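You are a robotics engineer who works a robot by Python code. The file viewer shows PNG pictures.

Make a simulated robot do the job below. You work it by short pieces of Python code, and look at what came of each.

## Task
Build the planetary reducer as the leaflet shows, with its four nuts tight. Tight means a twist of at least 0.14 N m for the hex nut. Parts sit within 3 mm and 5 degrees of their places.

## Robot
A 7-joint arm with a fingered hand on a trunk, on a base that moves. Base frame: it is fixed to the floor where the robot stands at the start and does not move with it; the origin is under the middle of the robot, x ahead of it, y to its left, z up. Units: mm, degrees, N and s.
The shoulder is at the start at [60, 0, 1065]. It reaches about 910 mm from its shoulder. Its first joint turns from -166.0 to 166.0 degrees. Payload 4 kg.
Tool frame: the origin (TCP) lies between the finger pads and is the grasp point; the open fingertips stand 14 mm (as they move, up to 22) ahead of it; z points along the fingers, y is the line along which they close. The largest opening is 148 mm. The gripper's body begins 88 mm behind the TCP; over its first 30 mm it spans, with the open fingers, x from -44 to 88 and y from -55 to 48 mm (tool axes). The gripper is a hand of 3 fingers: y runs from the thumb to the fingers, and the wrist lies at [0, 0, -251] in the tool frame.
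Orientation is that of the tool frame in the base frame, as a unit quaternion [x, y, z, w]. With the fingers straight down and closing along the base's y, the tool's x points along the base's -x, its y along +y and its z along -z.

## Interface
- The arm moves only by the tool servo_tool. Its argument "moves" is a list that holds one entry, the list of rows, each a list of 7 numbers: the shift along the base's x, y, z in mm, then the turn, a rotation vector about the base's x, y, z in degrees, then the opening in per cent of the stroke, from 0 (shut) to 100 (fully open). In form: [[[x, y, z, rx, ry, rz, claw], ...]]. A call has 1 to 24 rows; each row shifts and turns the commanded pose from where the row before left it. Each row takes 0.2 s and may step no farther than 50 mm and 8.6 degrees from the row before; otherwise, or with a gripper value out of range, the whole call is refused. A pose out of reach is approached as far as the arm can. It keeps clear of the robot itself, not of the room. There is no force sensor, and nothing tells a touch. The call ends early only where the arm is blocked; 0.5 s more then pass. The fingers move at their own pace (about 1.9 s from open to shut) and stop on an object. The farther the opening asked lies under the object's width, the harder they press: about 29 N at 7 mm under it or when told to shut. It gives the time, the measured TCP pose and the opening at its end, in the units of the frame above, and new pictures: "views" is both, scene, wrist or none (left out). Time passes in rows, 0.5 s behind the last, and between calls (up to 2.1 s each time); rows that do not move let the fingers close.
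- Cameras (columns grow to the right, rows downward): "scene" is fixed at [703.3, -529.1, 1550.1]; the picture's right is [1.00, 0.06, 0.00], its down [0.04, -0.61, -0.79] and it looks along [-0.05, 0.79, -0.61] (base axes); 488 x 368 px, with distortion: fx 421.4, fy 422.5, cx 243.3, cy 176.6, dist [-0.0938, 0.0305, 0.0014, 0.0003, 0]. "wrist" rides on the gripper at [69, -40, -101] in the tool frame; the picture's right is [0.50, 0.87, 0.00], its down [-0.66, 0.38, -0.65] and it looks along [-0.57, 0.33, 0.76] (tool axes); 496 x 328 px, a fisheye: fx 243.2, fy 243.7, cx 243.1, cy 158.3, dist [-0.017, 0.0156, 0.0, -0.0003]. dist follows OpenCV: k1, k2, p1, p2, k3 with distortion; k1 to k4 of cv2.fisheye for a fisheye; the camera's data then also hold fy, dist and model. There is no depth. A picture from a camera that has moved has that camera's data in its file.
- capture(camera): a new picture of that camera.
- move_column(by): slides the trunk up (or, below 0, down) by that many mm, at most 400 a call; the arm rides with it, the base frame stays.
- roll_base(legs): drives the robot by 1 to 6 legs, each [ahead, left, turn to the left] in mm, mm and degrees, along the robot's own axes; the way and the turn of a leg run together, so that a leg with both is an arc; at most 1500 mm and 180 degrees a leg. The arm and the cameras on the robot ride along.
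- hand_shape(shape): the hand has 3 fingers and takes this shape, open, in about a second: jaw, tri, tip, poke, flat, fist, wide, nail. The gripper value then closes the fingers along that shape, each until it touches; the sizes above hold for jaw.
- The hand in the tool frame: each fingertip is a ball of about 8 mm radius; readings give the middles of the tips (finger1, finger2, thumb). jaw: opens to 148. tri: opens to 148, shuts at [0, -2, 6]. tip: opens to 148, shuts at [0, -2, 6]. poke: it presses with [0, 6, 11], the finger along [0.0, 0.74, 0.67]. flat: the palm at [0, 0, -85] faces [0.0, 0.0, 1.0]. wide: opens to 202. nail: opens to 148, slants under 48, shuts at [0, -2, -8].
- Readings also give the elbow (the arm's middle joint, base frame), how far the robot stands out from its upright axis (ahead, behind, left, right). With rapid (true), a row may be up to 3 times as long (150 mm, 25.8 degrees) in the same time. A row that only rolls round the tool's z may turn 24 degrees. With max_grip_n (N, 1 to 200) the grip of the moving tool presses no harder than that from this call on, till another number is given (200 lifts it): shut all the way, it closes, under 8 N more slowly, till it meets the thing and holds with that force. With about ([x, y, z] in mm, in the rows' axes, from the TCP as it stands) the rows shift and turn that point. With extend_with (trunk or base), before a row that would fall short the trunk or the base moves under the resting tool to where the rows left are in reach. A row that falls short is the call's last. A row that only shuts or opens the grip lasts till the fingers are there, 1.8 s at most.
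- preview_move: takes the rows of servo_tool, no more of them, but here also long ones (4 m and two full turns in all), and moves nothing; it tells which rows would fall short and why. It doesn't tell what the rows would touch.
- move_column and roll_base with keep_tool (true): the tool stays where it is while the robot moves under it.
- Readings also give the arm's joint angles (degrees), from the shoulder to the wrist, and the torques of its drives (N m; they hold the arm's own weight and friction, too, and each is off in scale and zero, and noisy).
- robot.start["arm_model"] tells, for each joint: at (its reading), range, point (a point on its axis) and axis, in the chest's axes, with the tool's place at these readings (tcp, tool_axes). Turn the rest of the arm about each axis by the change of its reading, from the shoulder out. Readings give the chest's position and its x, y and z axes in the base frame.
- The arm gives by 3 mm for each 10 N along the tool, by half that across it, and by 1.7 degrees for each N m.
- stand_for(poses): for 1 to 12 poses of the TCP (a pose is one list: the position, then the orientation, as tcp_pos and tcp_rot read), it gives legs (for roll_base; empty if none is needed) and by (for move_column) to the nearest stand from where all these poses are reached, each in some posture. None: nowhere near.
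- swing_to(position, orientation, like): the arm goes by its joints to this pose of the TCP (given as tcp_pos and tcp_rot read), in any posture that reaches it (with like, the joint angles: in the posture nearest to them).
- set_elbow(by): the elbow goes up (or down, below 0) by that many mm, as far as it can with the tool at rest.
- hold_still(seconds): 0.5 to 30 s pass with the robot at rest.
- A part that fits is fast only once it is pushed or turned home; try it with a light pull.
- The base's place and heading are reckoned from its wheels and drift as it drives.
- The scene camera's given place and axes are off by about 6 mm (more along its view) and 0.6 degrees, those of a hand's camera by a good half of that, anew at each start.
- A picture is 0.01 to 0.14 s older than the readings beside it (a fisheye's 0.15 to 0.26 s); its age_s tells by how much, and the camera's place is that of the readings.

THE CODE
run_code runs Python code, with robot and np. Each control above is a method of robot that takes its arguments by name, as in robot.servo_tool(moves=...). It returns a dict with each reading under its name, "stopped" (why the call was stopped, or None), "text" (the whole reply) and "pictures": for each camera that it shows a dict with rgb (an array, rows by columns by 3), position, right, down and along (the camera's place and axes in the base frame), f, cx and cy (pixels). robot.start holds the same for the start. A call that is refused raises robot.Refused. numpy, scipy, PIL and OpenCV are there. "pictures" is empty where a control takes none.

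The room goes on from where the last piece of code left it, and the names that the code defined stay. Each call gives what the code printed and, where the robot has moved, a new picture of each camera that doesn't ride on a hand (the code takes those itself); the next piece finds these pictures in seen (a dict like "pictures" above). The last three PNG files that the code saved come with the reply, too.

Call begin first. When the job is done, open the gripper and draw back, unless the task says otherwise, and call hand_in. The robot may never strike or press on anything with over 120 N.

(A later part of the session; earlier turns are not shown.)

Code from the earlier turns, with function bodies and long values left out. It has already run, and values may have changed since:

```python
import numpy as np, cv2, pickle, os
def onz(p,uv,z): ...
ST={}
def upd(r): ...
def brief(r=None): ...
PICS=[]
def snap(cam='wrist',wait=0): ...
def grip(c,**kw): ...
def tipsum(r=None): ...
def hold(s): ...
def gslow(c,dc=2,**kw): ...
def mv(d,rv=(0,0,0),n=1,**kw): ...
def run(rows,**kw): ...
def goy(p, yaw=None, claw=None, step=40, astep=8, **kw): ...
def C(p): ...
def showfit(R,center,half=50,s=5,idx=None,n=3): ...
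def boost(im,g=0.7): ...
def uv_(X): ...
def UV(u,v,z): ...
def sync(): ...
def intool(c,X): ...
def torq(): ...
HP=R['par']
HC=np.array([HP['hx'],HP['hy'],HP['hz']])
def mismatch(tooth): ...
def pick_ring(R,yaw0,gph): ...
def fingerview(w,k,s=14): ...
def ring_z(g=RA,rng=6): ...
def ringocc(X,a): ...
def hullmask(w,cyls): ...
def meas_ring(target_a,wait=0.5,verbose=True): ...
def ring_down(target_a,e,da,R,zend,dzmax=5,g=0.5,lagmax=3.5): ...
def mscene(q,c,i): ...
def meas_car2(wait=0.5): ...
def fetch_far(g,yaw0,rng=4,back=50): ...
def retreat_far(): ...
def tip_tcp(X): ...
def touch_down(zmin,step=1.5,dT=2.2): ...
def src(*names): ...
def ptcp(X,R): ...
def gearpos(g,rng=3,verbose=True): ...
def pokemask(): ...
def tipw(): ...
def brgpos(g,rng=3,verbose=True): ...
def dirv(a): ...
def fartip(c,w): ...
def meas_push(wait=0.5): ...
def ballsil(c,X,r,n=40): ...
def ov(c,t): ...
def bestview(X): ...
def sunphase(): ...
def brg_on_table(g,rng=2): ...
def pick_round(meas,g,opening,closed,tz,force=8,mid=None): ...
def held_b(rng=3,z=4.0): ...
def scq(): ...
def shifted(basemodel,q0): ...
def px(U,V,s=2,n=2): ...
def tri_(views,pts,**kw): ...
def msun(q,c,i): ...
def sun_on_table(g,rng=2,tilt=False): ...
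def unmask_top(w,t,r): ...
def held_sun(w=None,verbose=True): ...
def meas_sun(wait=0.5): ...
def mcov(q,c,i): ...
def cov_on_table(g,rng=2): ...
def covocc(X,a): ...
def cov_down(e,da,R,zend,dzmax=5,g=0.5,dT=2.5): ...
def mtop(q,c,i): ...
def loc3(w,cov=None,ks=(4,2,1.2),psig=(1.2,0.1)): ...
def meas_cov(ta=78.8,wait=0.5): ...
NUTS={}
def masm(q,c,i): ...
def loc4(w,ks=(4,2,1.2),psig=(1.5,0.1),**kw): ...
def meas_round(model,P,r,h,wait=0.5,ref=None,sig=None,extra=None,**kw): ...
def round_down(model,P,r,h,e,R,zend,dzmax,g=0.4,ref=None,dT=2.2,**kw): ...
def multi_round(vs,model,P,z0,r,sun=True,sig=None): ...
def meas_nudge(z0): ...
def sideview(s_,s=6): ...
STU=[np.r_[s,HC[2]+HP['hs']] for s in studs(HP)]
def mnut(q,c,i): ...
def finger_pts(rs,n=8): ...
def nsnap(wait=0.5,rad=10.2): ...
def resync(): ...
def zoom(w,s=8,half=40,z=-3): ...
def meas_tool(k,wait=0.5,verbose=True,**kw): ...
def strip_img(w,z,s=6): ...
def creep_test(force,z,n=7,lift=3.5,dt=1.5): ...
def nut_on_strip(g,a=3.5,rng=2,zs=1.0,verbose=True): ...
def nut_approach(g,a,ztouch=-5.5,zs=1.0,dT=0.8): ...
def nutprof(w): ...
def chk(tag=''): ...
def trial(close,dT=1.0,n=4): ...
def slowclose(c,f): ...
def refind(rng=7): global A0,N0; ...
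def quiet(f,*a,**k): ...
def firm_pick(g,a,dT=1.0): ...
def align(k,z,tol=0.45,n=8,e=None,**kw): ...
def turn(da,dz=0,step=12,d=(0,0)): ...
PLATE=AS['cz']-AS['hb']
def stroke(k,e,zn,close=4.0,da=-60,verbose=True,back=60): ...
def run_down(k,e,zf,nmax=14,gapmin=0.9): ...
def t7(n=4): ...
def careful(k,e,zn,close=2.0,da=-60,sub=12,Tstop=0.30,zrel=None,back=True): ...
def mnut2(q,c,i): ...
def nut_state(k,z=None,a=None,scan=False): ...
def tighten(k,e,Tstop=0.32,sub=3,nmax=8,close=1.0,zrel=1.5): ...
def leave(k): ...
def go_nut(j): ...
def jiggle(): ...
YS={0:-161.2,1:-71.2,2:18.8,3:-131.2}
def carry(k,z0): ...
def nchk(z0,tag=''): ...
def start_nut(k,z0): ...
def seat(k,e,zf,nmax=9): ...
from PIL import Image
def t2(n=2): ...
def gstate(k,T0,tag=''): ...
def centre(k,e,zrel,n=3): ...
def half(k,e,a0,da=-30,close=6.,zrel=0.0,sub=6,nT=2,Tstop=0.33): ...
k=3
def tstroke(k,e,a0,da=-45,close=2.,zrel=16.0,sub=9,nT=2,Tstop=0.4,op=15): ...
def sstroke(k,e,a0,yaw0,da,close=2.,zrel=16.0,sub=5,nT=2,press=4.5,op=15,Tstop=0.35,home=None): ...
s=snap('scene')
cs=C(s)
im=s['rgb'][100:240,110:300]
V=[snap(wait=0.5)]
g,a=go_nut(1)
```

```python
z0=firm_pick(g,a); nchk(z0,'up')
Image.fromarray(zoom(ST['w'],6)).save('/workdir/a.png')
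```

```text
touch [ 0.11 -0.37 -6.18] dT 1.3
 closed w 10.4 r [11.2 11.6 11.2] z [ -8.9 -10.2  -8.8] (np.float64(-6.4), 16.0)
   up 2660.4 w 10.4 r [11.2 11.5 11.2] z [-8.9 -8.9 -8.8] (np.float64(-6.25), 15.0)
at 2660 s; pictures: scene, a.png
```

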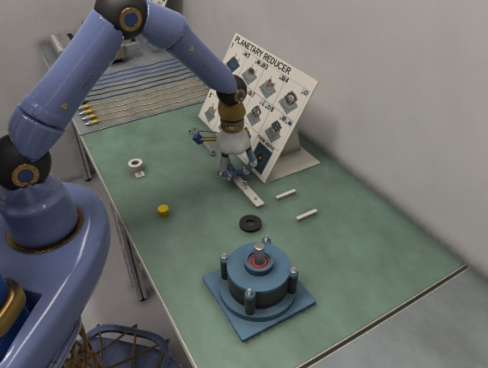

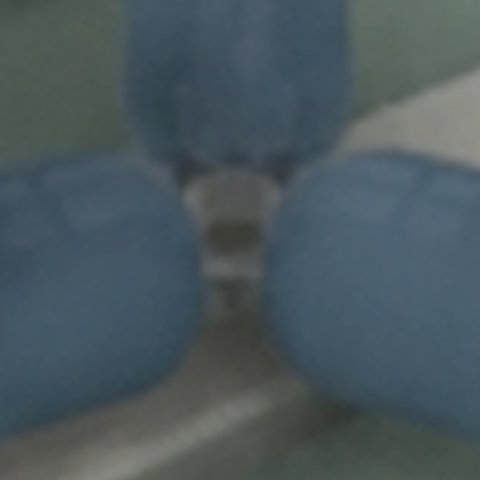

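```python
k=0; carry(k,z0)
Image.fromarray(zoom(ST['w'],6)).save('/workdir/a.png')
```

```text
jiggle 2662.3 w 10.4 r [11.2 11.5 11.2] z [-8.9 -8.9 -8.8] (np.float64(-6.2), 16.0)
   clear 2665.5 w 10.4 r [11.2 12.  11.2] z [ -8.9 -10.1  -8.8] (np.float64(-6.2), 16.0)
   above 2673.1 w 9.2 r [12.7 11.9 11.2] z [-8.9 -9.  -8.8] (np.float64(-4.6), 1.0)
   over 2675.7 w 9.2 r [12.7 11.9 11.2] z [-8.9 -9.  -8.8] (np.float64(-2.4), 1.0)
t 2675.7 p [704.8, 73.8, 959.1] q [0.987, 0.163, -0.002, 0.001] w 9.2 J [61.1, 32.4, -28.6, 99.0, 18.4, 53.5, 56.7] stop None
at 2676 s; pictures: scene, a.png
```

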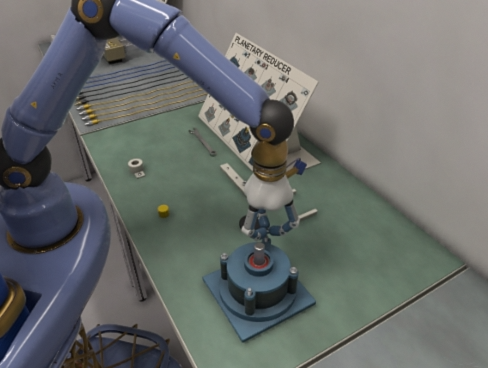

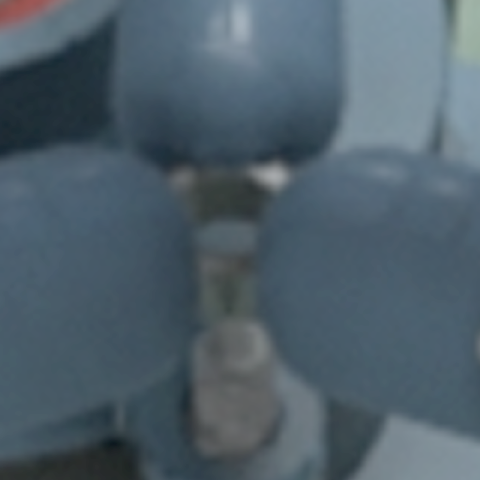

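```python
e,zn,caught,im=start_nut(k,z0)
Image.fromarray(im).save('/workdir/a.png')
```

```text
aligned [-0.12  0.26  2.82]
   [-0.12  0.29  1.64] (np.float64(-7.25), 7.0) dT -0.2
   [0.12 0.33 1.55] (np.float64(-7.2), 7.0) dT -0.0
   [ 0.09  0.33 -0.2 ] (np.float64(-7.0), 9.0) dT -0.1
   [-0.13  0.37 -0.49] (np.float64(-5.45), 1.0) dT 1.1
   rests at [-0.13  0.37 -0.49]
   rests at [-0.15  0.36 -0.52]
   [-0.16  0.11 -0.57] (np.float64(-5.3), 1.0) dT 0.9
   rests at [-0.16  0.11 -0.57]
   rests at [-0.12  0.11 -0.55]
Traceback (most recent call last):
  File "code220", line 1, in <module>
    e,zn,caught,im=start_nut(k,z0)
                   ~~~~~~~~~^^^^^^
  File "code197", line 7, in start_nut
    hit+=1; print('   rests at',e); assert hit<4,'does not slide on'
                                           ^^^^^
AssertionError: does not slide on
at 2687 s; pictures: scene
```

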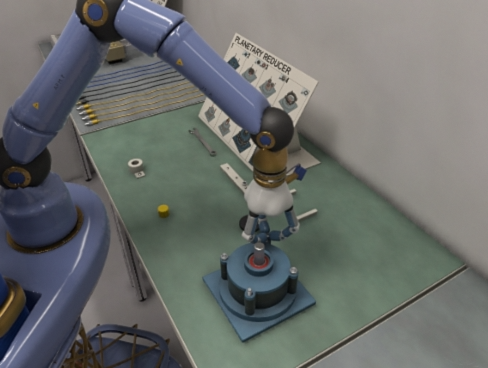

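```python
e=meas_tool(k); c=ST['c']
ims=[zoom(ST['w'],8,half=30)]
P=np.array([STU[k]+4*dirv(a) for a in range(0,360,20)])
print(intool(c,STU[k]))
Image.fromarray(np.hstack(ims+[zoom(PICS[-14],8,half=30)])).save('/workdir/a.png')
```

```text
t2687.5 tcp-stud [-0.1   0.15 -0.54] tilt [-0.1 -0.3] (198, 0.27) [-0.84  0.1   0.29] T [-12.81  -5.66   0.  ] lag [-1.94  0.69  0.15] w 9.1 r [12.7 11.9 11.2] z [-8.9 -9.  -8.8]
[ 0.04  0.18 -0.54]
at 2688 s; pictures: scene, a.png
```

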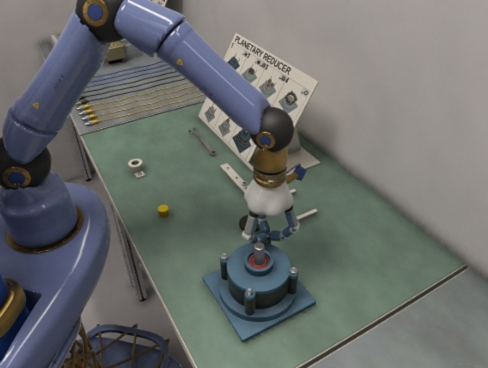

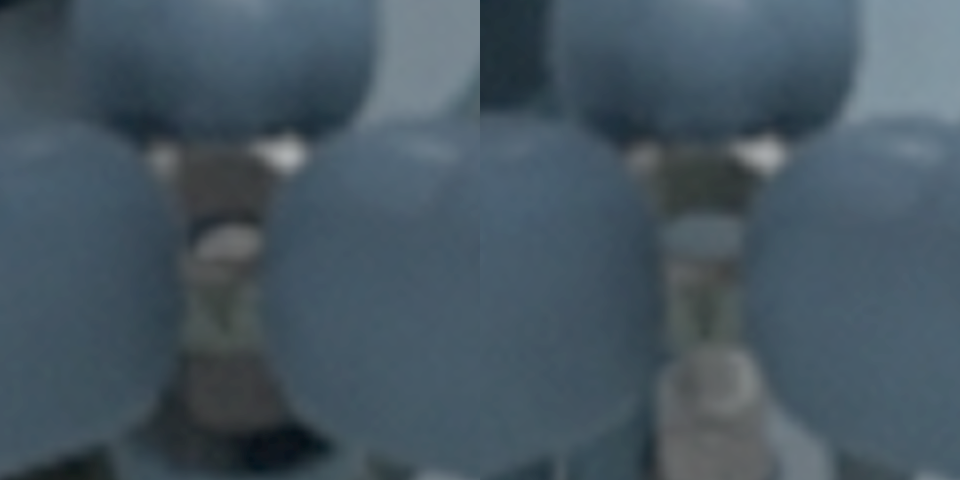

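```python
rt=ST['R'].apply([0.5,0.866,0]); fw=ST['R'].apply([0.866,-0.5,0])   # picture right, toward camera
off=0.6*rt+0.3*fw; off[2]=0
mv([0,0,2.5],n=2); e=meas_tool(k); 
for i in range(5):
    if np.hypot(*(e-off)[:2])<0.3: break
    mv(np.r_[-0.6*(e-off)[:2],0]); e=meas_tool(k,verbose=False); print(e,off)
T0=t2(3); ims=[zoom(ST['w'],6,half=30)]; print(T0)
for i in range(6):
    mv(np.r_[-0.4*(e-off)[:2],-1.2]); e=meas_tool(k,verbose=False); dT=t2(2)-T0; print(e,'dT %.1f'%dT,'lag',ST['p']-ST['cp'],tipsum())
    if i%2: ims.append(zoom(ST['w'],6,half=30))
    if dT>1.5: break
ims.append(zoom(ST['w'],6,half=30))
Image.fromarray(np.hstack(ims)).save('/workdir/a.png')
```

```text
t2688.9 tcp-stud [ 0.96 -0.54  1.13] tilt [-0.1 -0.2] (200, 0.29) [-0.98 -0.07 -0.51] T [-14.    -5.5    0.01] lag [ 0.06  0.49 -0.25] w 9.0 r [12.7 11.9 11.2] z [-8.9 -9.  -8.8]
[ 1.   -0.49  1.12] [ 0.65 -0.17  0.  ]
[1.   0.6  0.87] [ 0.65 -0.17  0.  ]
[ 1.22 -0.46  1.7 ] [ 0.65 -0.17  0.  ]
[ 0.23 -0.63  1.42] [ 0.65 -0.17  0.  ]
[0.12 0.3  1.12] [ 0.65 -0.17  0.  ]
-13.969999999999999
[ 0.24  0.39 -0.03] dT -0.1 lag [-1.75  2.07 -0.75] w 9.0 r [12.7 11.9 11.2] z [-8.9 -9.  -8.8]
[ 0.03 -0.03 -0.33] dT 1.0 lag [-2.11  1.79  0.05] w 9.1 r [12.7 11.9 11.2] z [-8.9 -9.  -8.8]
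[-0.02  0.16 -0.55] dT 2.0 lag [-2.46  2.05  1.05] w 9.2 r [12.7 11.9 11.2] z [-8.9 -9.  -8.8]
at 2699 s; pictures: scene, a.png
```

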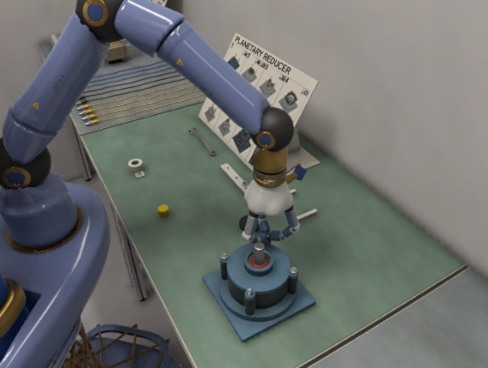

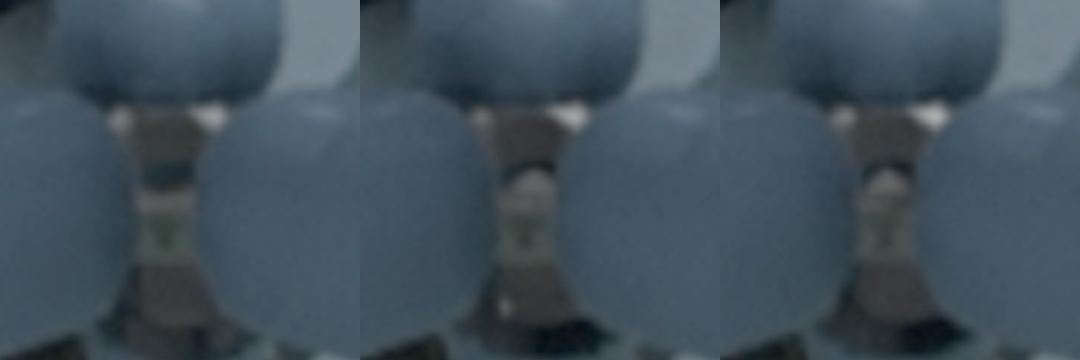

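```python
off=1.1*rt+0.25*fw; off[2]=0; print(off)
mv([0,0,2.6],n=2); e=meas_tool(k,verbose=False)
for i in range(8):
    print(e)
    if np.hypot(*(e-off)[:2])<0.4: break
    mv(np.r_[-0.5*(e-off)[:2],0]); e=meas_tool(k,verbose=False)
T0=t2(2); ims=[zoom(ST['w'],6,half=30)]; print(T0)
for i in range(8):
    mv(np.r_[-0.6*(e-off)[:2],-1.1]); e=meas_tool(k,verbose=False); dT=t2(2)-T0; print(e,'dT %.1f'%dT,'lag',ST['p']-ST['cp'],tipsum())
    if i%3==1: ims.append(zoom(ST['w'],6,half=30))
    if dT>1.5: break
ims.append(zoom(ST['w'],6,half=30))
Image.fromarray(np.hstack(ims)).save('/workdir/a.png')
```

```text
[ 0.99 -0.54  0.  ]
[ 0.13 -0.06 -0.18]
[ 1.38 -1.2   0.51]
[ 1.17 -1.15  0.42]
[1.48 0.02 0.36]
[ 1.57 -0.11  0.2 ]
[ 0.76 -0.63  0.44]
-12.91
[ 0.8  -0.54  0.38] dT 0.4 lag [-1.2   0.59  1.25] w 8.4 r [11.6 11.9 11. ] z [-10.1  -9.   -8.3]
[ 0.84 -0.56  0.17] dT 1.4 lag [-1.22  0.48  2.05] w 9.0 r [11.6 11.9 11. ] z [-10.1  -9.   -8.3]
[ 0.8  -0.76 -0.22] dT 2.5 lag [-0.51  0.47  2.95] w 9.1 r [11.6 12.8 11. ] z [-10.1 -10.5  -8.3]
at 2710 s; pictures: scene, a.png
```

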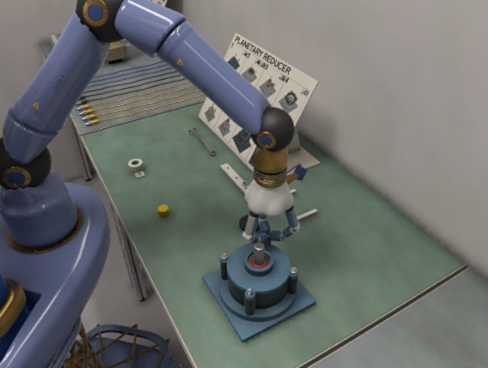

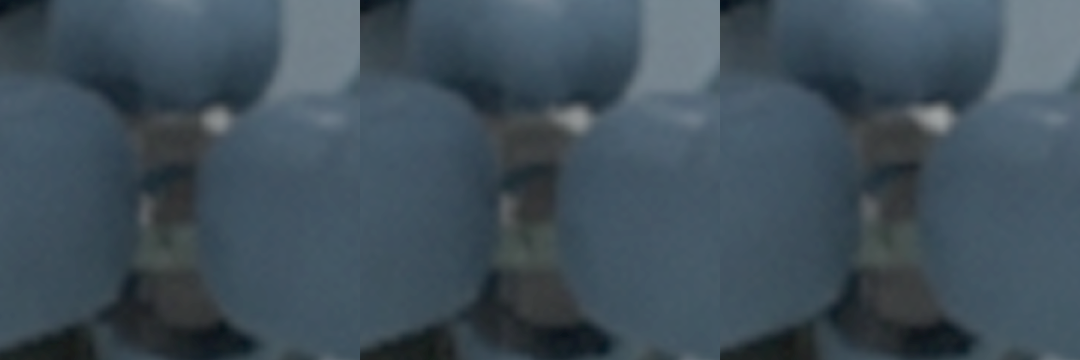

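```python
mv([0,0,7],n=4); e=meas_tool(k); w1=ST['w']
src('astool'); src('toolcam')
Image.fromarray(np.hstack([zoom(w1,12,half=25),zoom(PICS[[i for i,p in enumerate(PICS) if 'tcp' in p and abs(p['tcp'][2]-872)<4 and abs(p['tcp'][0]-610)<6][-1]],12,half=25)])).save('/workdir/a.png')
```

```text
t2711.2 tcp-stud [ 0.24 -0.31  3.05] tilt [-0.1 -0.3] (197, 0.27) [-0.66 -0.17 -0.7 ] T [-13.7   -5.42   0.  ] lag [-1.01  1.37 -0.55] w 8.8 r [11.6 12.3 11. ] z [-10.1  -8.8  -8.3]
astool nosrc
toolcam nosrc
at 2711 s; pictures: scene, a.png
```

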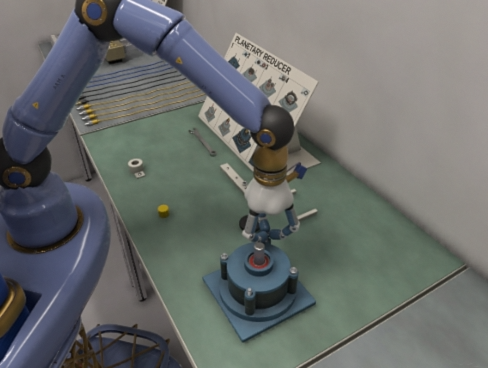

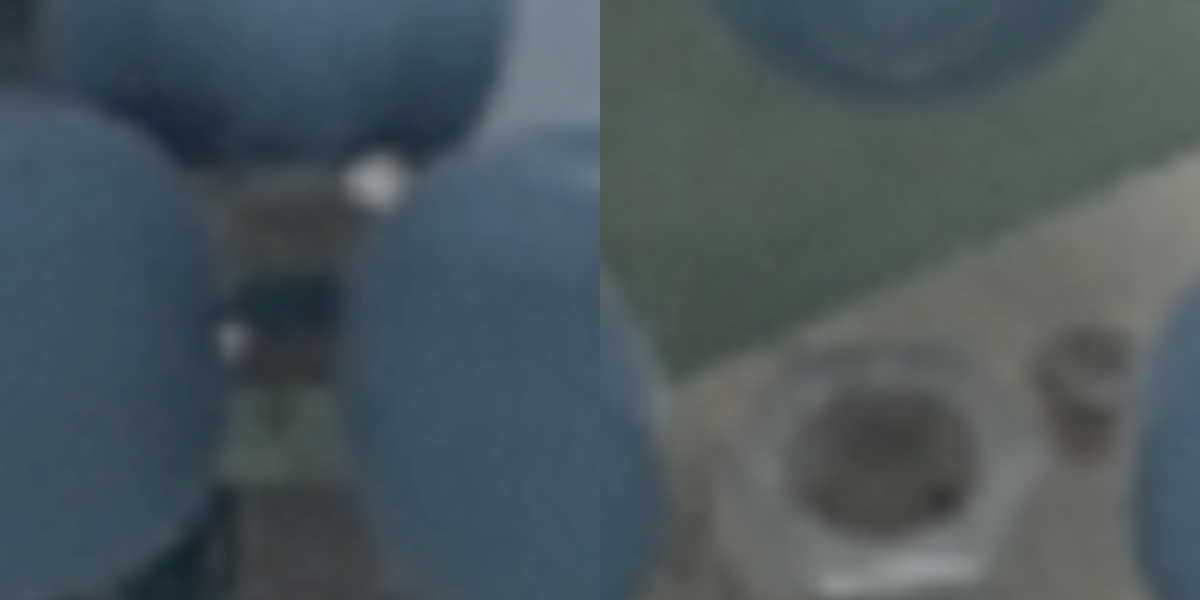

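```python
off=-0.8*rt+0.1*fw; off[2]=0; print(off)
for i in range(8):
    print(e)
    if np.hypot(*(e-off)[:2])<0.4: break
    mv(np.r_[-0.5*(e-off)[:2],0]); e=meas_tool(k,verbose=False)
T0=t2(2); ims=[zoom(ST['w'],6,half=30)]; print(T0)
for i in range(10):
    mv(np.r_[-0.5*(e-off)[:2],-1.1]); e=meas_tool(k,verbose=False); dT=torq()[1]-T0; print(e,'dT %.1f'%dT,'lag',ST['p']-ST['cp'],tipsum())
    if i%3==1: ims.append(zoom(ST['w'],6,half=30))
    if dT>1.3: break
ims.append(zoom(ST['w'],6,half=30))
Image.fromarray(np.hstack(ims)).save('/workdir/a.png')
```

```text
[-0.54  0.6   0.  ]
[ 0.24 -0.31  3.05]
[ 0.42 -0.22  3.75]
[ 0.44 -0.21  3.73]
[-0.48  0.71  3.33]
-13.83
[-0.47  0.68  3.32] dT -0.1 lag [-0.03  0.84  0.35] w 9.0 r [11.4 11.3 11. ] z [-11.2  -9.4  -8.3]
[-0.12  0.61  1.53] dT -0.2 lag [-0.8   1.08  0.45] w 9.0 r [11.4 11.3 11. ] z [-11.2  -9.4  -8.3]
[-0.24  0.53  0.2 ] dT -0.2 lag [-0.7   0.69 -0.45] w 9.0 r [11.6 11.3 11.9] z [-9.9 -9.4 -8.6]
[-0.96  0.47  0.03] dT 0.3 lag [-0.45  0.85  0.55] w 9.0 r [11.6 11.3 11.9] z [-9.9 -9.4 -8.6]
[-0.33  0.28 -1.01] dT -0.2 lag [-1.87  0.48 -0.85] w 8.1 r [12.5 13.  10.8] z [-8.7 -9.1 -9.7]
[-1.    0.66 -2.42] dT -0.1 lag [-0.26 -0.58  0.15] w 8.2 r [11.2 13.  10.8] z [-9.6 -9.1 -9.7]
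[-0.95  1.25 -3.72] dT 0.0 lag [-0.79  1.75 -0.45] w 8.7 r [11.4 12.5 11.3] z [-8.9 -7.8 -9.6]
[-0.29  1.31 -3.99] dT -0.6 lag [ 0.3   1.07 -0.25] w 8.6 r [11.4 12.5 11.3] z [-8.9 -7.8 -9.6]
[-0.34  0.67 -5.48] dT -0.5 lag [-1.58  2.03  0.55] w 8.6 r [11.8 12.3 11.3] z [-9.9 -8.4 -9.6]
[-0.47  0.61 -5.67] dT 0.9 lag [-1.58  2.06  1.55] w 8.7 r [11.8 12.3 11.3] z [-9.9 -8.4 -9.6]
at 2725 s; pictures: scene, a.png
```

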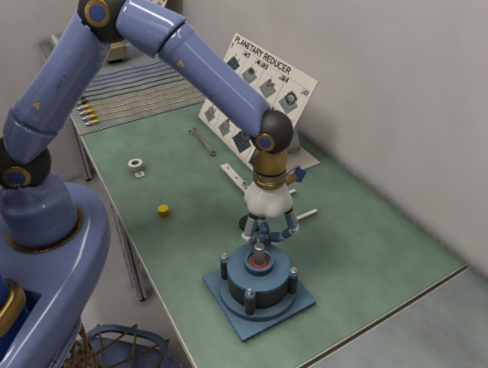

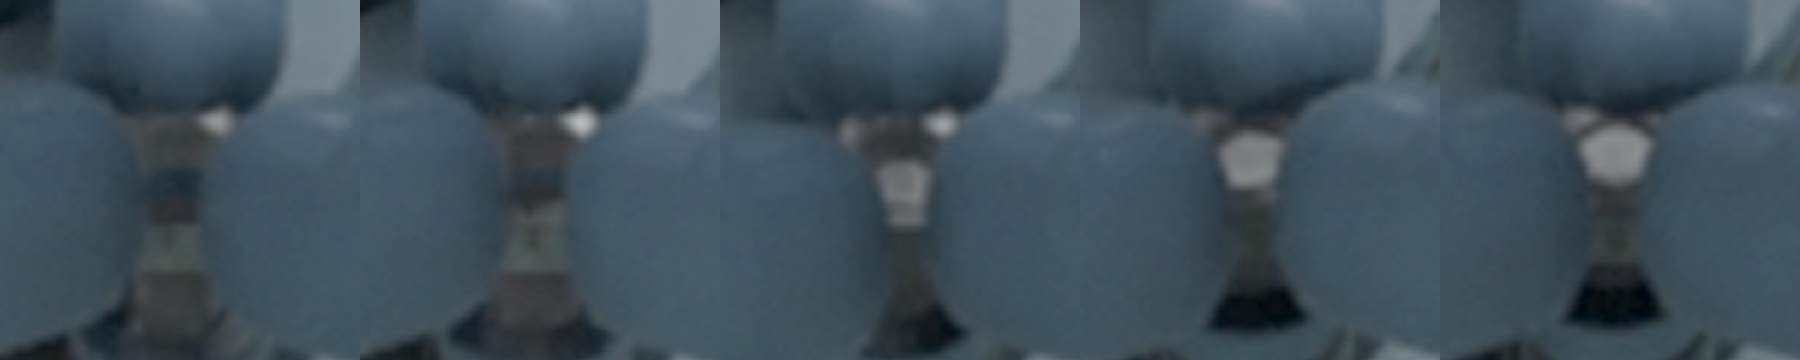

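```python
def catch(k,T0):
    ims=[]
    turn(-60,-0.2,7); e=meas_tool(k,verbose=False); print('turned',e,'T7',torq()[6],'dT %.1f'%(torq()[1]-T0)); ims.append(zoom(ST['w'],6))
    z1=e[2]; up=0
    for i in range(4):
        mv([0,0,1.3]); up+=1.3; e=meas_tool(k,verbose=False); dT=torq()[1]-T0; print('   pull',e,'dT %.1f'%dT)
        if dT<-0.9 or e[2]>z1+1.5: break
    caught=dT<-0.9 and e[2]<z1+1.0; print('caught',caught)
    mv([0,0,-1.3 if caught else -up]); gslow(13,2); turn(60,0,20)
    NUTS[k]=HC[2]+67.4; e,zn,an,R=nut_state(k,scan=True); print('gap %.2f rel %.1f'%(zn-6.5-PLATE,(an-ST['yaw'])%60-30),R['q']); ims.append(boost(showfit(R,R['X'],40,6,n=1)))
    return e,zn,caught,np.hstack(ims)
e,zn,caught,im=catch(k,T0)
Image.fromarray(im).save('/workdir/a.png')
```

```text
turned [ 0.32  0.52 -5.75] T7 0.02 dT 0.9
   pull [ 0.23  0.46 -5.67] dT -0.2
   pull [-0.14  0.43 -5.58] dT -1.5
caught True
gap 5.29 rel 1.4 (64, 0.24)
at 2733 s; pictures: scene, a.png
```

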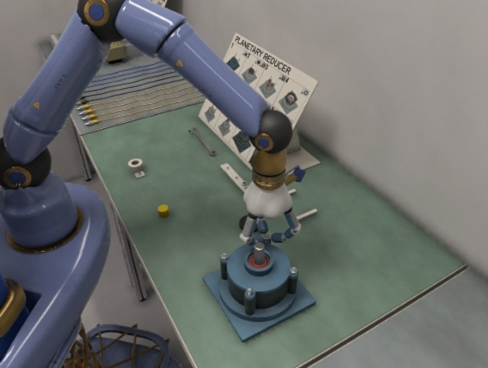

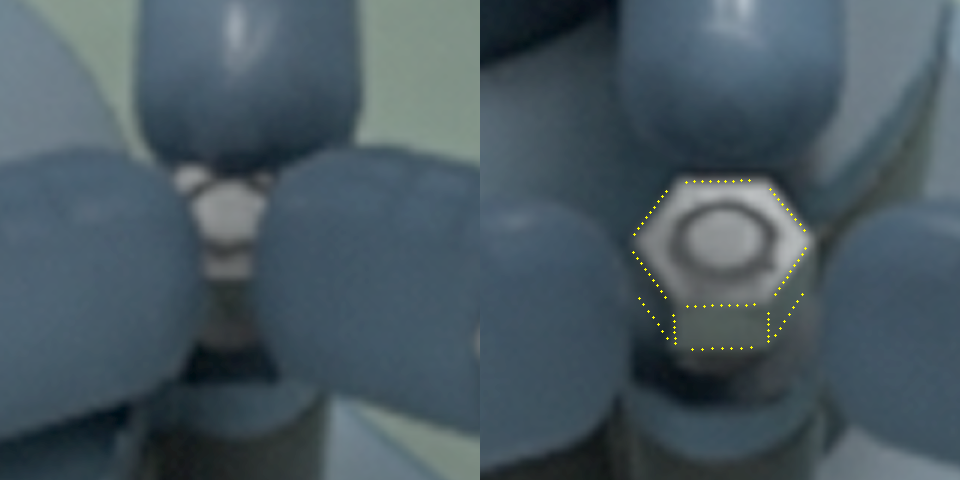

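```python
NUTS[k]=zn
e,zf,R=run_down(k,e,zn,nmax=28,gapmin=0.6)
Image.fromarray(boost(showfit(R,R['X'],40,6,n=1))).save('/workdir/a.png')
```

```text
t2739 gap 4.91 rel 2.5 (69, 0.41) | T7 0.05 T2 -11.6 yawlag -0.1 w 12.0 e [-0.65  0.17 -6.37] (207, 0.28)
t2744 gap 4.82 rel -0.8 (60, 0.39) | T7 0.03 T2 -12.8 yawlag -0.5 w 12.5 e [-0.18  0.56 -7.65] (203, 0.25)
t2750 gap 4.66 rel -4.5 (48, 0.35) | T7 0.03 T2 -12.2 yawlag -0.4 w 11.9 e [ 1.12  0.24 -7.46] (189, 0.22)
t2755 gap 4.30 rel -3.6 (58, 0.43) | T7 -0.03 T2 -13.9 yawlag -0.4 w 12.3 e [ 0.06  0.01 -7.04] (204, 0.28)
t2761 gap 4.10 rel -0.4 (71, 0.31) | T7 -0.01 T2 -13.6 yawlag -0.6 w 11.3 e [-0.14 -0.17 -7.17] (206, 0.27)
t2766 gap 3.81 rel 2.7 (69, 0.36) | T7 0.05 T2 -12.5 yawlag -0.3 w 12.4 e [ 0.05  0.15 -6.73] (205, 0.29)
t2771 gap 3.62 rel 1.4 (61, 0.32) | T7 0.05 T2 -12.6 yawlag -0.3 w 13.8 e [-0.38 -0.64 -9.19] (202, 0.29)
t2777 gap 3.35 rel -1.6 (74, 0.49) | T7 0.04 T2 -13.5 yawlag -0.5 w 12.1 e [-0.74 -0.72 -8.72] (210, 0.27)
t2782 gap 3.25 rel -6.2 (47, 0.39) | T7 0.04 T2 -13.8 yawlag -0.7 w 12.7 e [ 0.67 -0.09 -8.66] (201, 0.28)
t2788 gap 3.35 rel 0.4 (59, 0.23) | T7 -0.08 T2 -12.2 yawlag -0.0 w 9.3 e [-0.23  0.28 -9.38] (202, 0.23)
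t2794 gap 3.22 rel 0.1 (56, 0.3) | T7 0.01 T2 -12.6 yawlag -0.0 w 12.3 e [ 0.45  0.64 -9.21] (204, 0.25)
t2799 gap 2.81 rel -0.3 (55, 0.18) | T7 0.03 T2 -13.6 yawlag -0.4 w 11.8 e [-0.03  0.21 -9.62] (202, 0.22)
t2805 gap 2.63 rel 0.9 (61, 0.32) | T7 0.07 T2 -11.8 yawlag -0.0 w 11.4 e [-0.58 -0.16 -9.4 ] (202, 0.26)
t2810 gap 2.50 rel -0.6 (58, 0.16) | T7 0.04 T2 -13.2 yawlag -0.1 w 11.6 e [-0.33  0.58 -8.78] (204, 0.3)
t2815 gap 1.98 rel -1.9 (53, 0.34) | T7 0.01 T2 -11.9 yawlag -0.3 w 13.0 e [ 0.78  0.08 -9.27] (200, 0.25)
t2821 gap 2.03 rel 0.1 (60, 0.34) | T7 0.04 T2 -14.0 yawlag -0.5 w 11.3 e [ 1.72  0.35 -9.14] (196, 0.22)
t2826 gap 1.89 rel -1.7 (43, 0.1) | T7 0.02 T2 -13.3 yawlag -0.5 w 13.2 e [ -0.57  -0.78 -11.08] (199, 0.29)
t2834 gap 1.67 rel 1.1 (65, 0.23) | T7 -0.04 T2 -12.1 yawlag 0.2 w 12.9 e [ -0.44  -0.26 -10.31] (204, 0.27)
t2839 gap 1.58 rel 3.4 (62, 0.28) | T7 0.02 T2 -12.3 yawlag -0.4 w 12.2 e [ -0.01   0.18 -10.4 ] (205, 0.28)
t2845 gap 1.23 rel -0.9 (47, 0.31) | T7 0.04 T2 -13.5 yawlag -0.5 w 12.3 e [ -0.11   0.15 -10.42] (200, 0.27)
t2850 gap 1.09 rel -1.4 (61, 0.29) | T7 0.07 T2 -13.9 yawlag -0.3 w 12.9 e [  0.31   0.76 -10.2 ] (202, 0.3)
t2856 gap 0.86 rel 1.7 (58, 0.27) | T7 0.03 T2 -12.8 yawlag -0.4 w 11.2 e [ -0.59  -0.11 -10.05] (200, 0.26)
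t2861 gap 0.88 rel 0.3 (49, 0.3) | T7 0.05 T2 -11.7 yawlag -0.4 w 12.2 e [  0.15  -0.54 -10.91] (199, 0.28)
t2867 gap 0.81 rel 1.2 (60, 0.34) | T7 0.06 T2 -13.4 yawlag -0.3 w 12.6 e [ -0.68  -0.09 -10.07] (204, 0.25)
filtered gap 0.57
at 2867 s; pictures: scene, a.png
```

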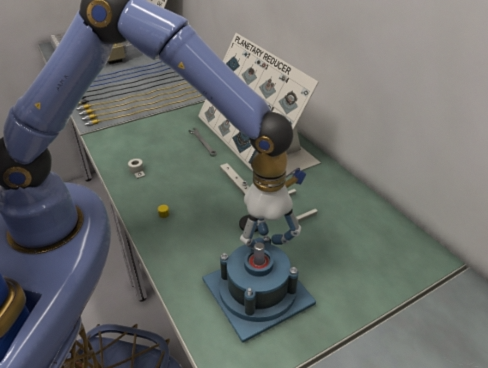

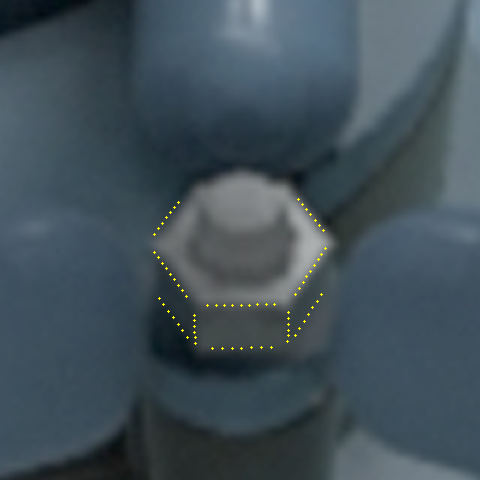

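```python
def to_seat(k,e,a0,nmax=20):
    ims=[]
    for i in range(nmax):
        e,a0,d,out,im=half(k,e,a0,close=4.,zrel=1.3,sub=10,nT=1,Tstop=0.14)
        rel=(a0-ST['yaw'])%60-30
        stop=abs(d)<18 or abs(rel)>12 or out[-1]>0.14
        if stop or ST['yaw']<YS[k]-45:
            turn(YS[k]-ST['yaw'],0,20); e,z2,a0,R=nut_state(k,PLATE+6.6,scan=True); print('   home: gap %.2f rel %.1f a %.1f'%(z2-6.5-PLATE,(a0-ST['yaw'])%60-30,a0%60),R['q'])
        if stop: break
    return e,a0,R
e,a0,R=to_seat(k,e,R['par']['a'])
Image.fromarray(boost(showfit(R,R['X'],40,6,n=1))).save('/workdir/a.png')
```

```text
t2876 hand -30 nut -30.3 | T7 [0.   0.06 0.06] r [11.8 12.3 12.3] dT2 1.9 | gap 0.73 rel 0.9 (55, 0.22) yaw -191.2
t2886 hand -30 nut -31.4 | T7 [0.1  0.06 0.09] r [12.  11.9 11.9] dT2 1.8 | gap 0.93 rel -0.5 (46, 0.25) yaw -221.2
   home: gap 0.47 rel 1.3 a 50.1 (46, 0.49)
t2895 hand -20 nut -2.1 | T7 [0.09 0.15] r [12.4 12.7] dT2 0.3 | gap 1.84 rel 19.1 (47, 0.4) yaw -181.2
   home: gap 0.63 rel -11.8 a 37.0 (55, 0.26)
at 2897 s; pictures: scene, a.png
```

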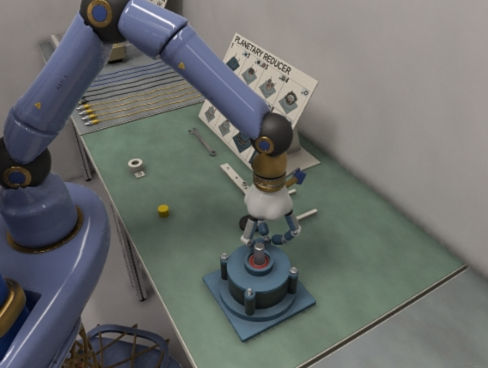

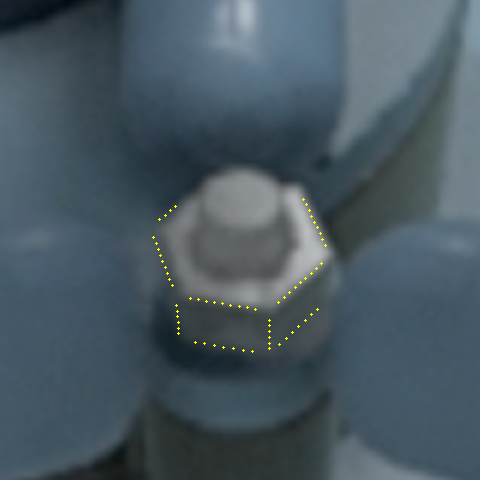

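```python
turn(-10,0,20); e=meas_tool(k,verbose=False,skip=(k,))
e,a1,d,out,im=half(k,e,a0,da=-20,close=3.,zrel=1.3,sub=4,nT=2,Tstop=0.3)
turn(YS[k]-ST['yaw'],0,20); e,z2,a1,R=nut_state(k,PLATE+6.8,scan=True); print('   home: gap %.2f rel %.1f a %.1f'%(z2-6.5-PLATE,(a1-ST['yaw'])%60-30,a1%60),R['q'])
Image.fromarray(np.hstack(im+[boost(showfit(R,R['X'],40,4,n=1))])).save('/workdir/a.png')
```

```text
t2912 hand -20 nut -17.4 | T7 [0.09 0.06 0.05 0.08 0.08] r [11.9 11.  11.  11.  10.9] dT2 2.6 | gap 0.14 rel 0.8 (68, 0.32) yaw -191.2
   home: gap 0.14 rel 29.3 a 18.1 (59, 0.32)
at 2913 s; pictures: scene, a.png
```

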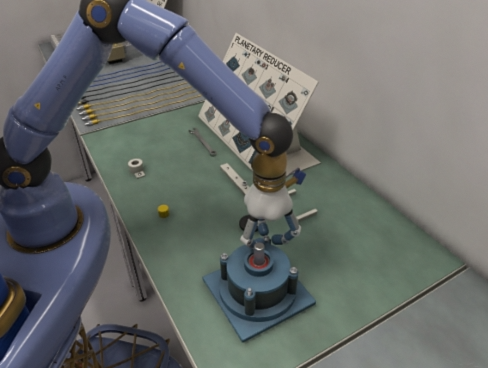

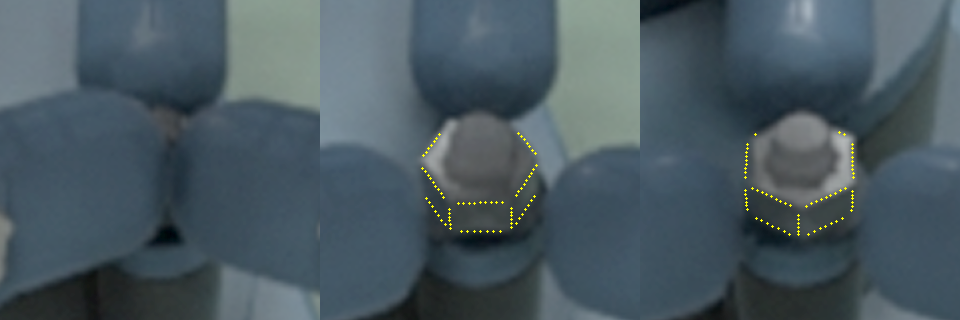

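```python
def to_seat(k,e,a0,nmax=16):
    lo,hi=YS[k]-62,YS[k]+8
    for i in range(nmax):
        y=hi-((hi-(a0-30))%60)            # highest aligned yaw in the window
        if abs(((a0-ST['yaw'])%60)-30)<6 and ST['yaw']-lo>25: y=ST['yaw']
        da=-min(30,y-lo)
        if abs(y-ST['yaw'])>0.5: turn(y-ST['yaw'],0,20); e=meas_tool(k,verbose=False,skip=(k,))
        if abs(da)<15: da=-15
        e,a1,d,out,im=half(k,e,a0,da=da,close=4.,zrel=1.3,sub=abs(da)/3,nT=1,Tstop=0.25)
        a0=a1
        if abs(d)<0.55*abs(da): break
    turn(YS[k]-ST['yaw'],0,20); e,z2,a0,R=nut_state(k,PLATE+6.6,scan=True); print('   home: gap %.2f rel %.1f a %.1f'%(z2-6.5-PLATE,(a0-ST['yaw'])%60-30,a0%60),R['q'])
    return e,a0,R
e,a0,R=to_seat(k,e,a1)
Image.fromarray(boost(showfit(R,R['X'],40,6,n=1))).save('/workdir/a.png')
```

```text
t2923 hand -30 nut -7.1 | T7 [0.05 0.02 0.08] r [9.5 9.2 9.2] dT2 1.7 | gap 0.67 rel 22.9 (52, 0.2) yaw -221.9
   home: gap -0.51 rel 22.8 a 11.6 (48, 0.34)
at 2925 s; pictures: scene, a.png
```

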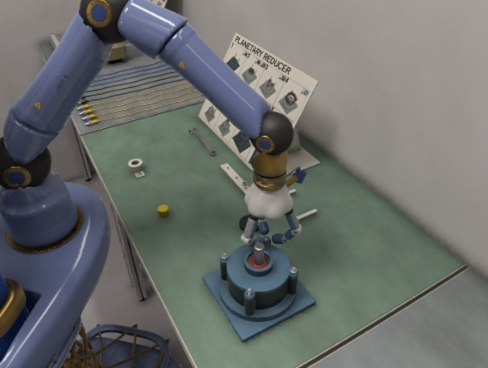

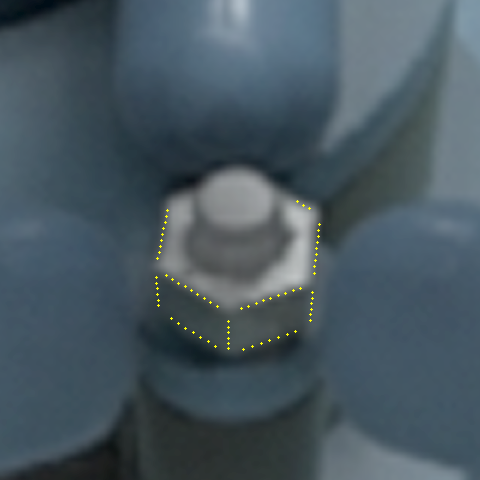

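```python
def qstroke(k,e,a0,nmaxdeg=30,close=4.,zrel=1.5):
    lo,hi=YS[k]-62,YS[k]+10
    y=hi-((hi-(a0-30))%60)
    da=-max(18,min(nmaxdeg,y-lo))
    if abs(y-ST['yaw'])>0.5: turn(y-ST['yaw'],0,20); e=meas_tool(k,verbose=False,skip=(k,))
    e=centre(k,e,zrel)
    run([[0,0,0,0,0,0,c] for c in (9.,6.5,close)]+[[0,0,0,0,0,0,close]]+[[0,0,-0.05,0,0,da/3,close]]*3); ST['yaw']+=da; ST['claw']=close
    T=torq()[6]; s=tipsum(); grip(13); hold(0.5); turn(YS[k]-ST['yaw'],0,20)
    e,z2,a2,R=nut_state(k,PLATE+6.6,scan=True); d=(a2-a0-da/2+30)%60-30+da/2
    print('t%.0f from %.0f hand %.0f nut %.1f T7 %.2f'%(ST['r']['clock'],y,da,d,T),s,'| gap %.2f a %.1f'%(z2-6.5-PLATE,a2%60),R['q'])
    return e,a2,d,da,R
def to_seat(k,e,a0,nmax=16):
    miss=0
    for i in range(nmax):
        e,a0,d,da,R=qstroke(k,e,a0)
        miss=miss+1 if abs(d)<6 else 0
        if miss>=2: break
    return e,a0,R
e,a0,R=to_seat(k,e,a0)
Image.fromarray(boost(showfit(R,R['X'],40,6,n=1))).save('/workdir/a.png')
```

```text
t2935 from -198 hand -25 nut -14.5 T7 0.07 w 8.0 r [9.8 9.2 8.5] z [-10.2 -10.6 -11. ] | gap -0.37 a 57.1 (51, 0.29)
t2943 from -153 hand -30 nut 2.8 T7 0.07 w 9.3 r [9.6 9.4 9.6] z [-10.7 -10.8 -10.7] | gap -0.25 a 59.9 (56, 0.26)
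t2952 from -210 hand -18 nut 1.0 T7 0.14 w 9.3 r [ 8.5 12.5 11.9] z [-11.   -9.4  -9. ] | gap -0.32 a 0.9 (56, 0.22)
at 2952 s; pictures: scene, a.png
```

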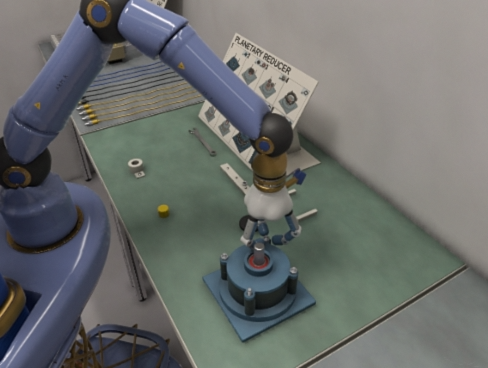

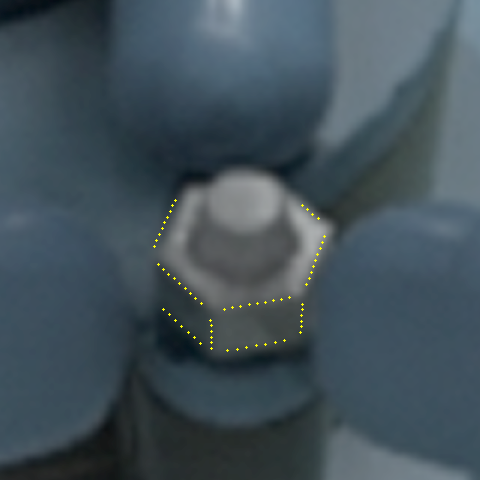

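```python
NUTS[0]=PLATE+6.3; NA={0:59.5,3:23.0}
leave(0); goy(ST['cp'],-26.5,step=30); sync()
g,a=go_nut(2); print(g,a,ST['lastR']['q'],uv_(g))
Image.fromarray(boost(showfit(ST['lastR'],g,50,6,n=1))).save('/workdir/a.png')
```

```text
off by [ 0.3   0.41 -5.2 ]
  off by [ 0.    1.81 -5.9 ]
  nut [642.56 341.35 866.51] a 2.7 tool [ 0.15  0.55 18.4 ] (69, 0.08) T [-15.7   -5.02] lag [-0.27 -0.77  0.8 ]
[642.56 341.35 866.3 ] 2.694444014581563 (69, 0.08) [724. -70.]
at 2964 s; pictures: scene, a.png
```

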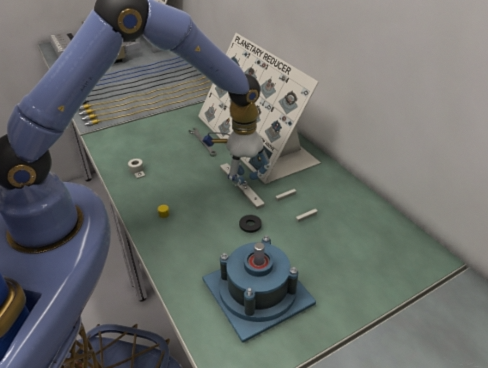

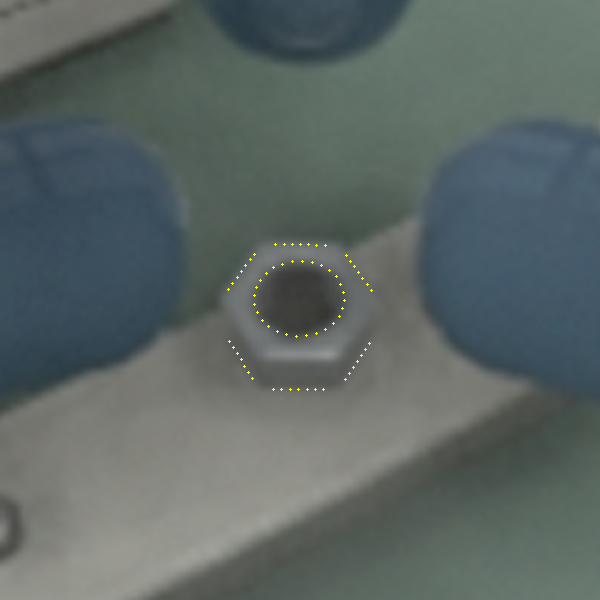

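```python
z0=firm_pick(g,a); nchk(z0,'up')
Image.fromarray(zoom(ST['w'],6)).save('/workdir/a.png')
```

```text
touch [ 0.88  0.   -6.37] dT 1.2
 closed w 8.6 r [12.  11.6 12.1] z [-9.  -8.3 -9.6] (np.float64(-5.25), 32.0)
   up 2978.3 w 8.3 r [12.  11.4 11.1] z [-9.  -7.5 -8.9] (np.float64(-5.2), 34.0)
at 2978 s; pictures: scene, a.png
```

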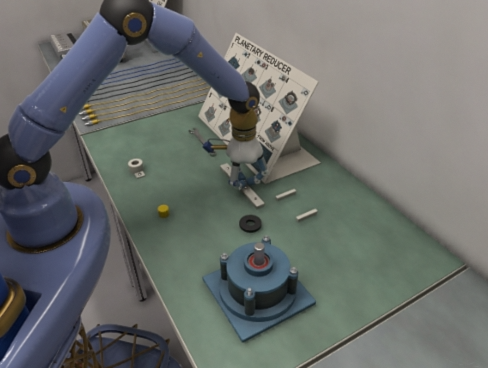

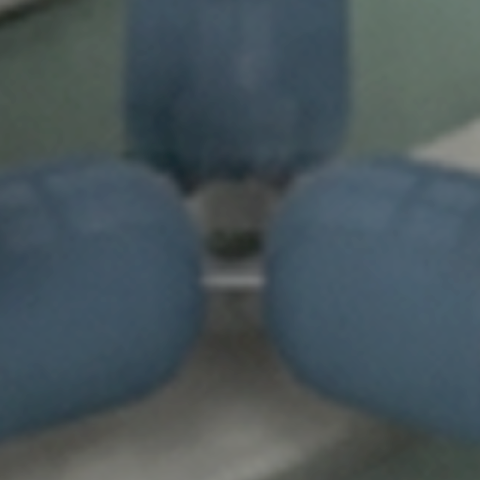

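```python
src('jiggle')
for i in range(3):
    jiggle(); hold(1.5); w=nsnap(); print(tipsum(),nutprof(w))
turn(12,0,6); turn(-24,0,6); turn(12,0,6); w=nsnap(); print(tipsum(),nutprof(w))
Image.fromarray(zoom(w,6)).save('/workdir/a.png')
```

```text
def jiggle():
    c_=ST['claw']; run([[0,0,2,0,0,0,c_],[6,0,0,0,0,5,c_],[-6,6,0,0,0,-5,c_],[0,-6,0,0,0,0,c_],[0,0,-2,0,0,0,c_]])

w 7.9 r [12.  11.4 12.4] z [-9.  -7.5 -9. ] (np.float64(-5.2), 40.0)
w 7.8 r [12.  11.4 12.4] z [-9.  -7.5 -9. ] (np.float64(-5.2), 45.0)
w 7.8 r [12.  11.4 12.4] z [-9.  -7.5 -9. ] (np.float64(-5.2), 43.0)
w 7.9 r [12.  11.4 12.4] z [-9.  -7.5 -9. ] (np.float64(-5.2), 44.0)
at 2992 s; pictures: scene, a.png
```

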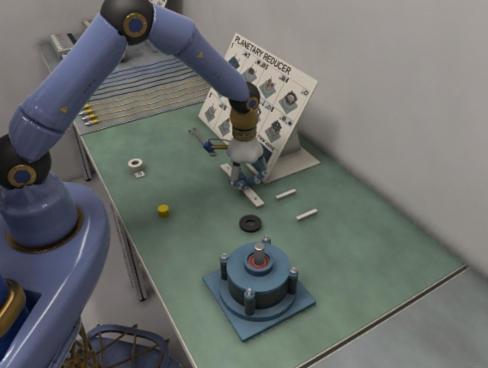

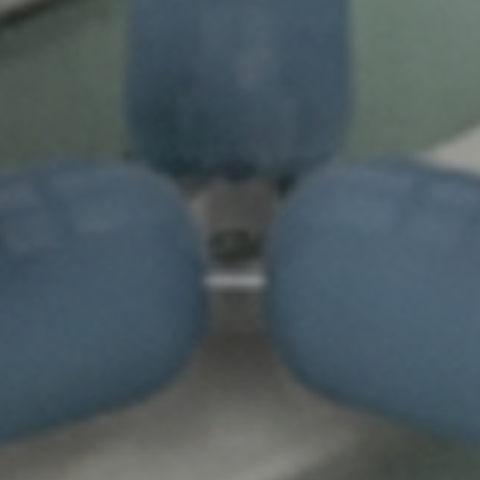

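```python
def nchk(z0,tag=''):
    w=nsnap(); z=nutprof(w); print('  ',tag,round(ST['r']['clock'],1),tipsum(),z); ST['w']=w
    assert (abs(z[0]-z0)<0.6 or z[1]<12) and ST['r']['gripper_width']>6,'nut moved'
k=2; carry(k,z0); e=quiet(align,k,4.0); print(e)
Image.fromarray(zoom(ST['w'],12,half=25)).save('/workdir/a.png')
```

```text
jiggle 2993.4 w 7.9 r [12.  11.4 12.4] z [-9.  -7.5 -9. ] (np.float64(-5.2), 41.0)
   clear 2996.5 w 7.9 r [12.  11.8 12.4] z [-9.  -8.9 -9. ] (np.float64(-5.2), 28.0)
   above 3004.3 w 7.9 r [12.  11.8 12.4] z [-9.  -8.9 -9. ] (np.float64(-5.0), 35.0)
   over 3006.9 w 7.9 r [12.  11.8 12.4] z [-9.  -8.9 -9. ] (np.float64(-4.3), 33.0)
Traceback (most recent call last):
  File "code235", line 4, in <module>
    k=2; carry(k,z0); e=quiet(align,k,4.0); print(e)
         ~~~~~^^^^^^
  File "code195", line 8, in carry
    goy(np.r_[(s+dirv(phi)*4)[:2],985],step=10); goy(s+[0,0,12],step=10); nchk(z0,'over'); brief()
                                                                          ~~~~^^^^^^^^^^^
  File "code235", line 3, in nchk
    assert (abs(z[0]-z0)<0.6 or z[1]<12) and ST['r']['gripper_width']>6,'nut moved'
           ^^^^^^^^^^^^^^^^^^^^^^^^^^^^^^^^^^^^^^^^^^^^^^^^^^^^^^^^^^^^
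AssertionError: nut moved
at 3007 s; pictures: scene
```

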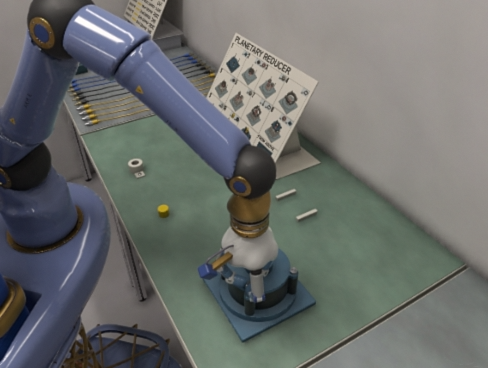

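```python
w0=ST['w']; e=quiet(align,k,5.0); print(e,nutprof(ST['w']),tipsum())
Image.fromarray(np.hstack([zoom(w0,12,half=25),zoom(ST['w'],12,half=25),zoom(w,12,half=25)])).save('/workdir/a.png')
```

```text
[-0.26 -0.2   5.13] (np.float64(-4.3), 39.0) w 7.9 r [12.  11.8 12.4] z [-9.  -8.9 -9. ]
at 3010 s; pictures: scene, a.png
```

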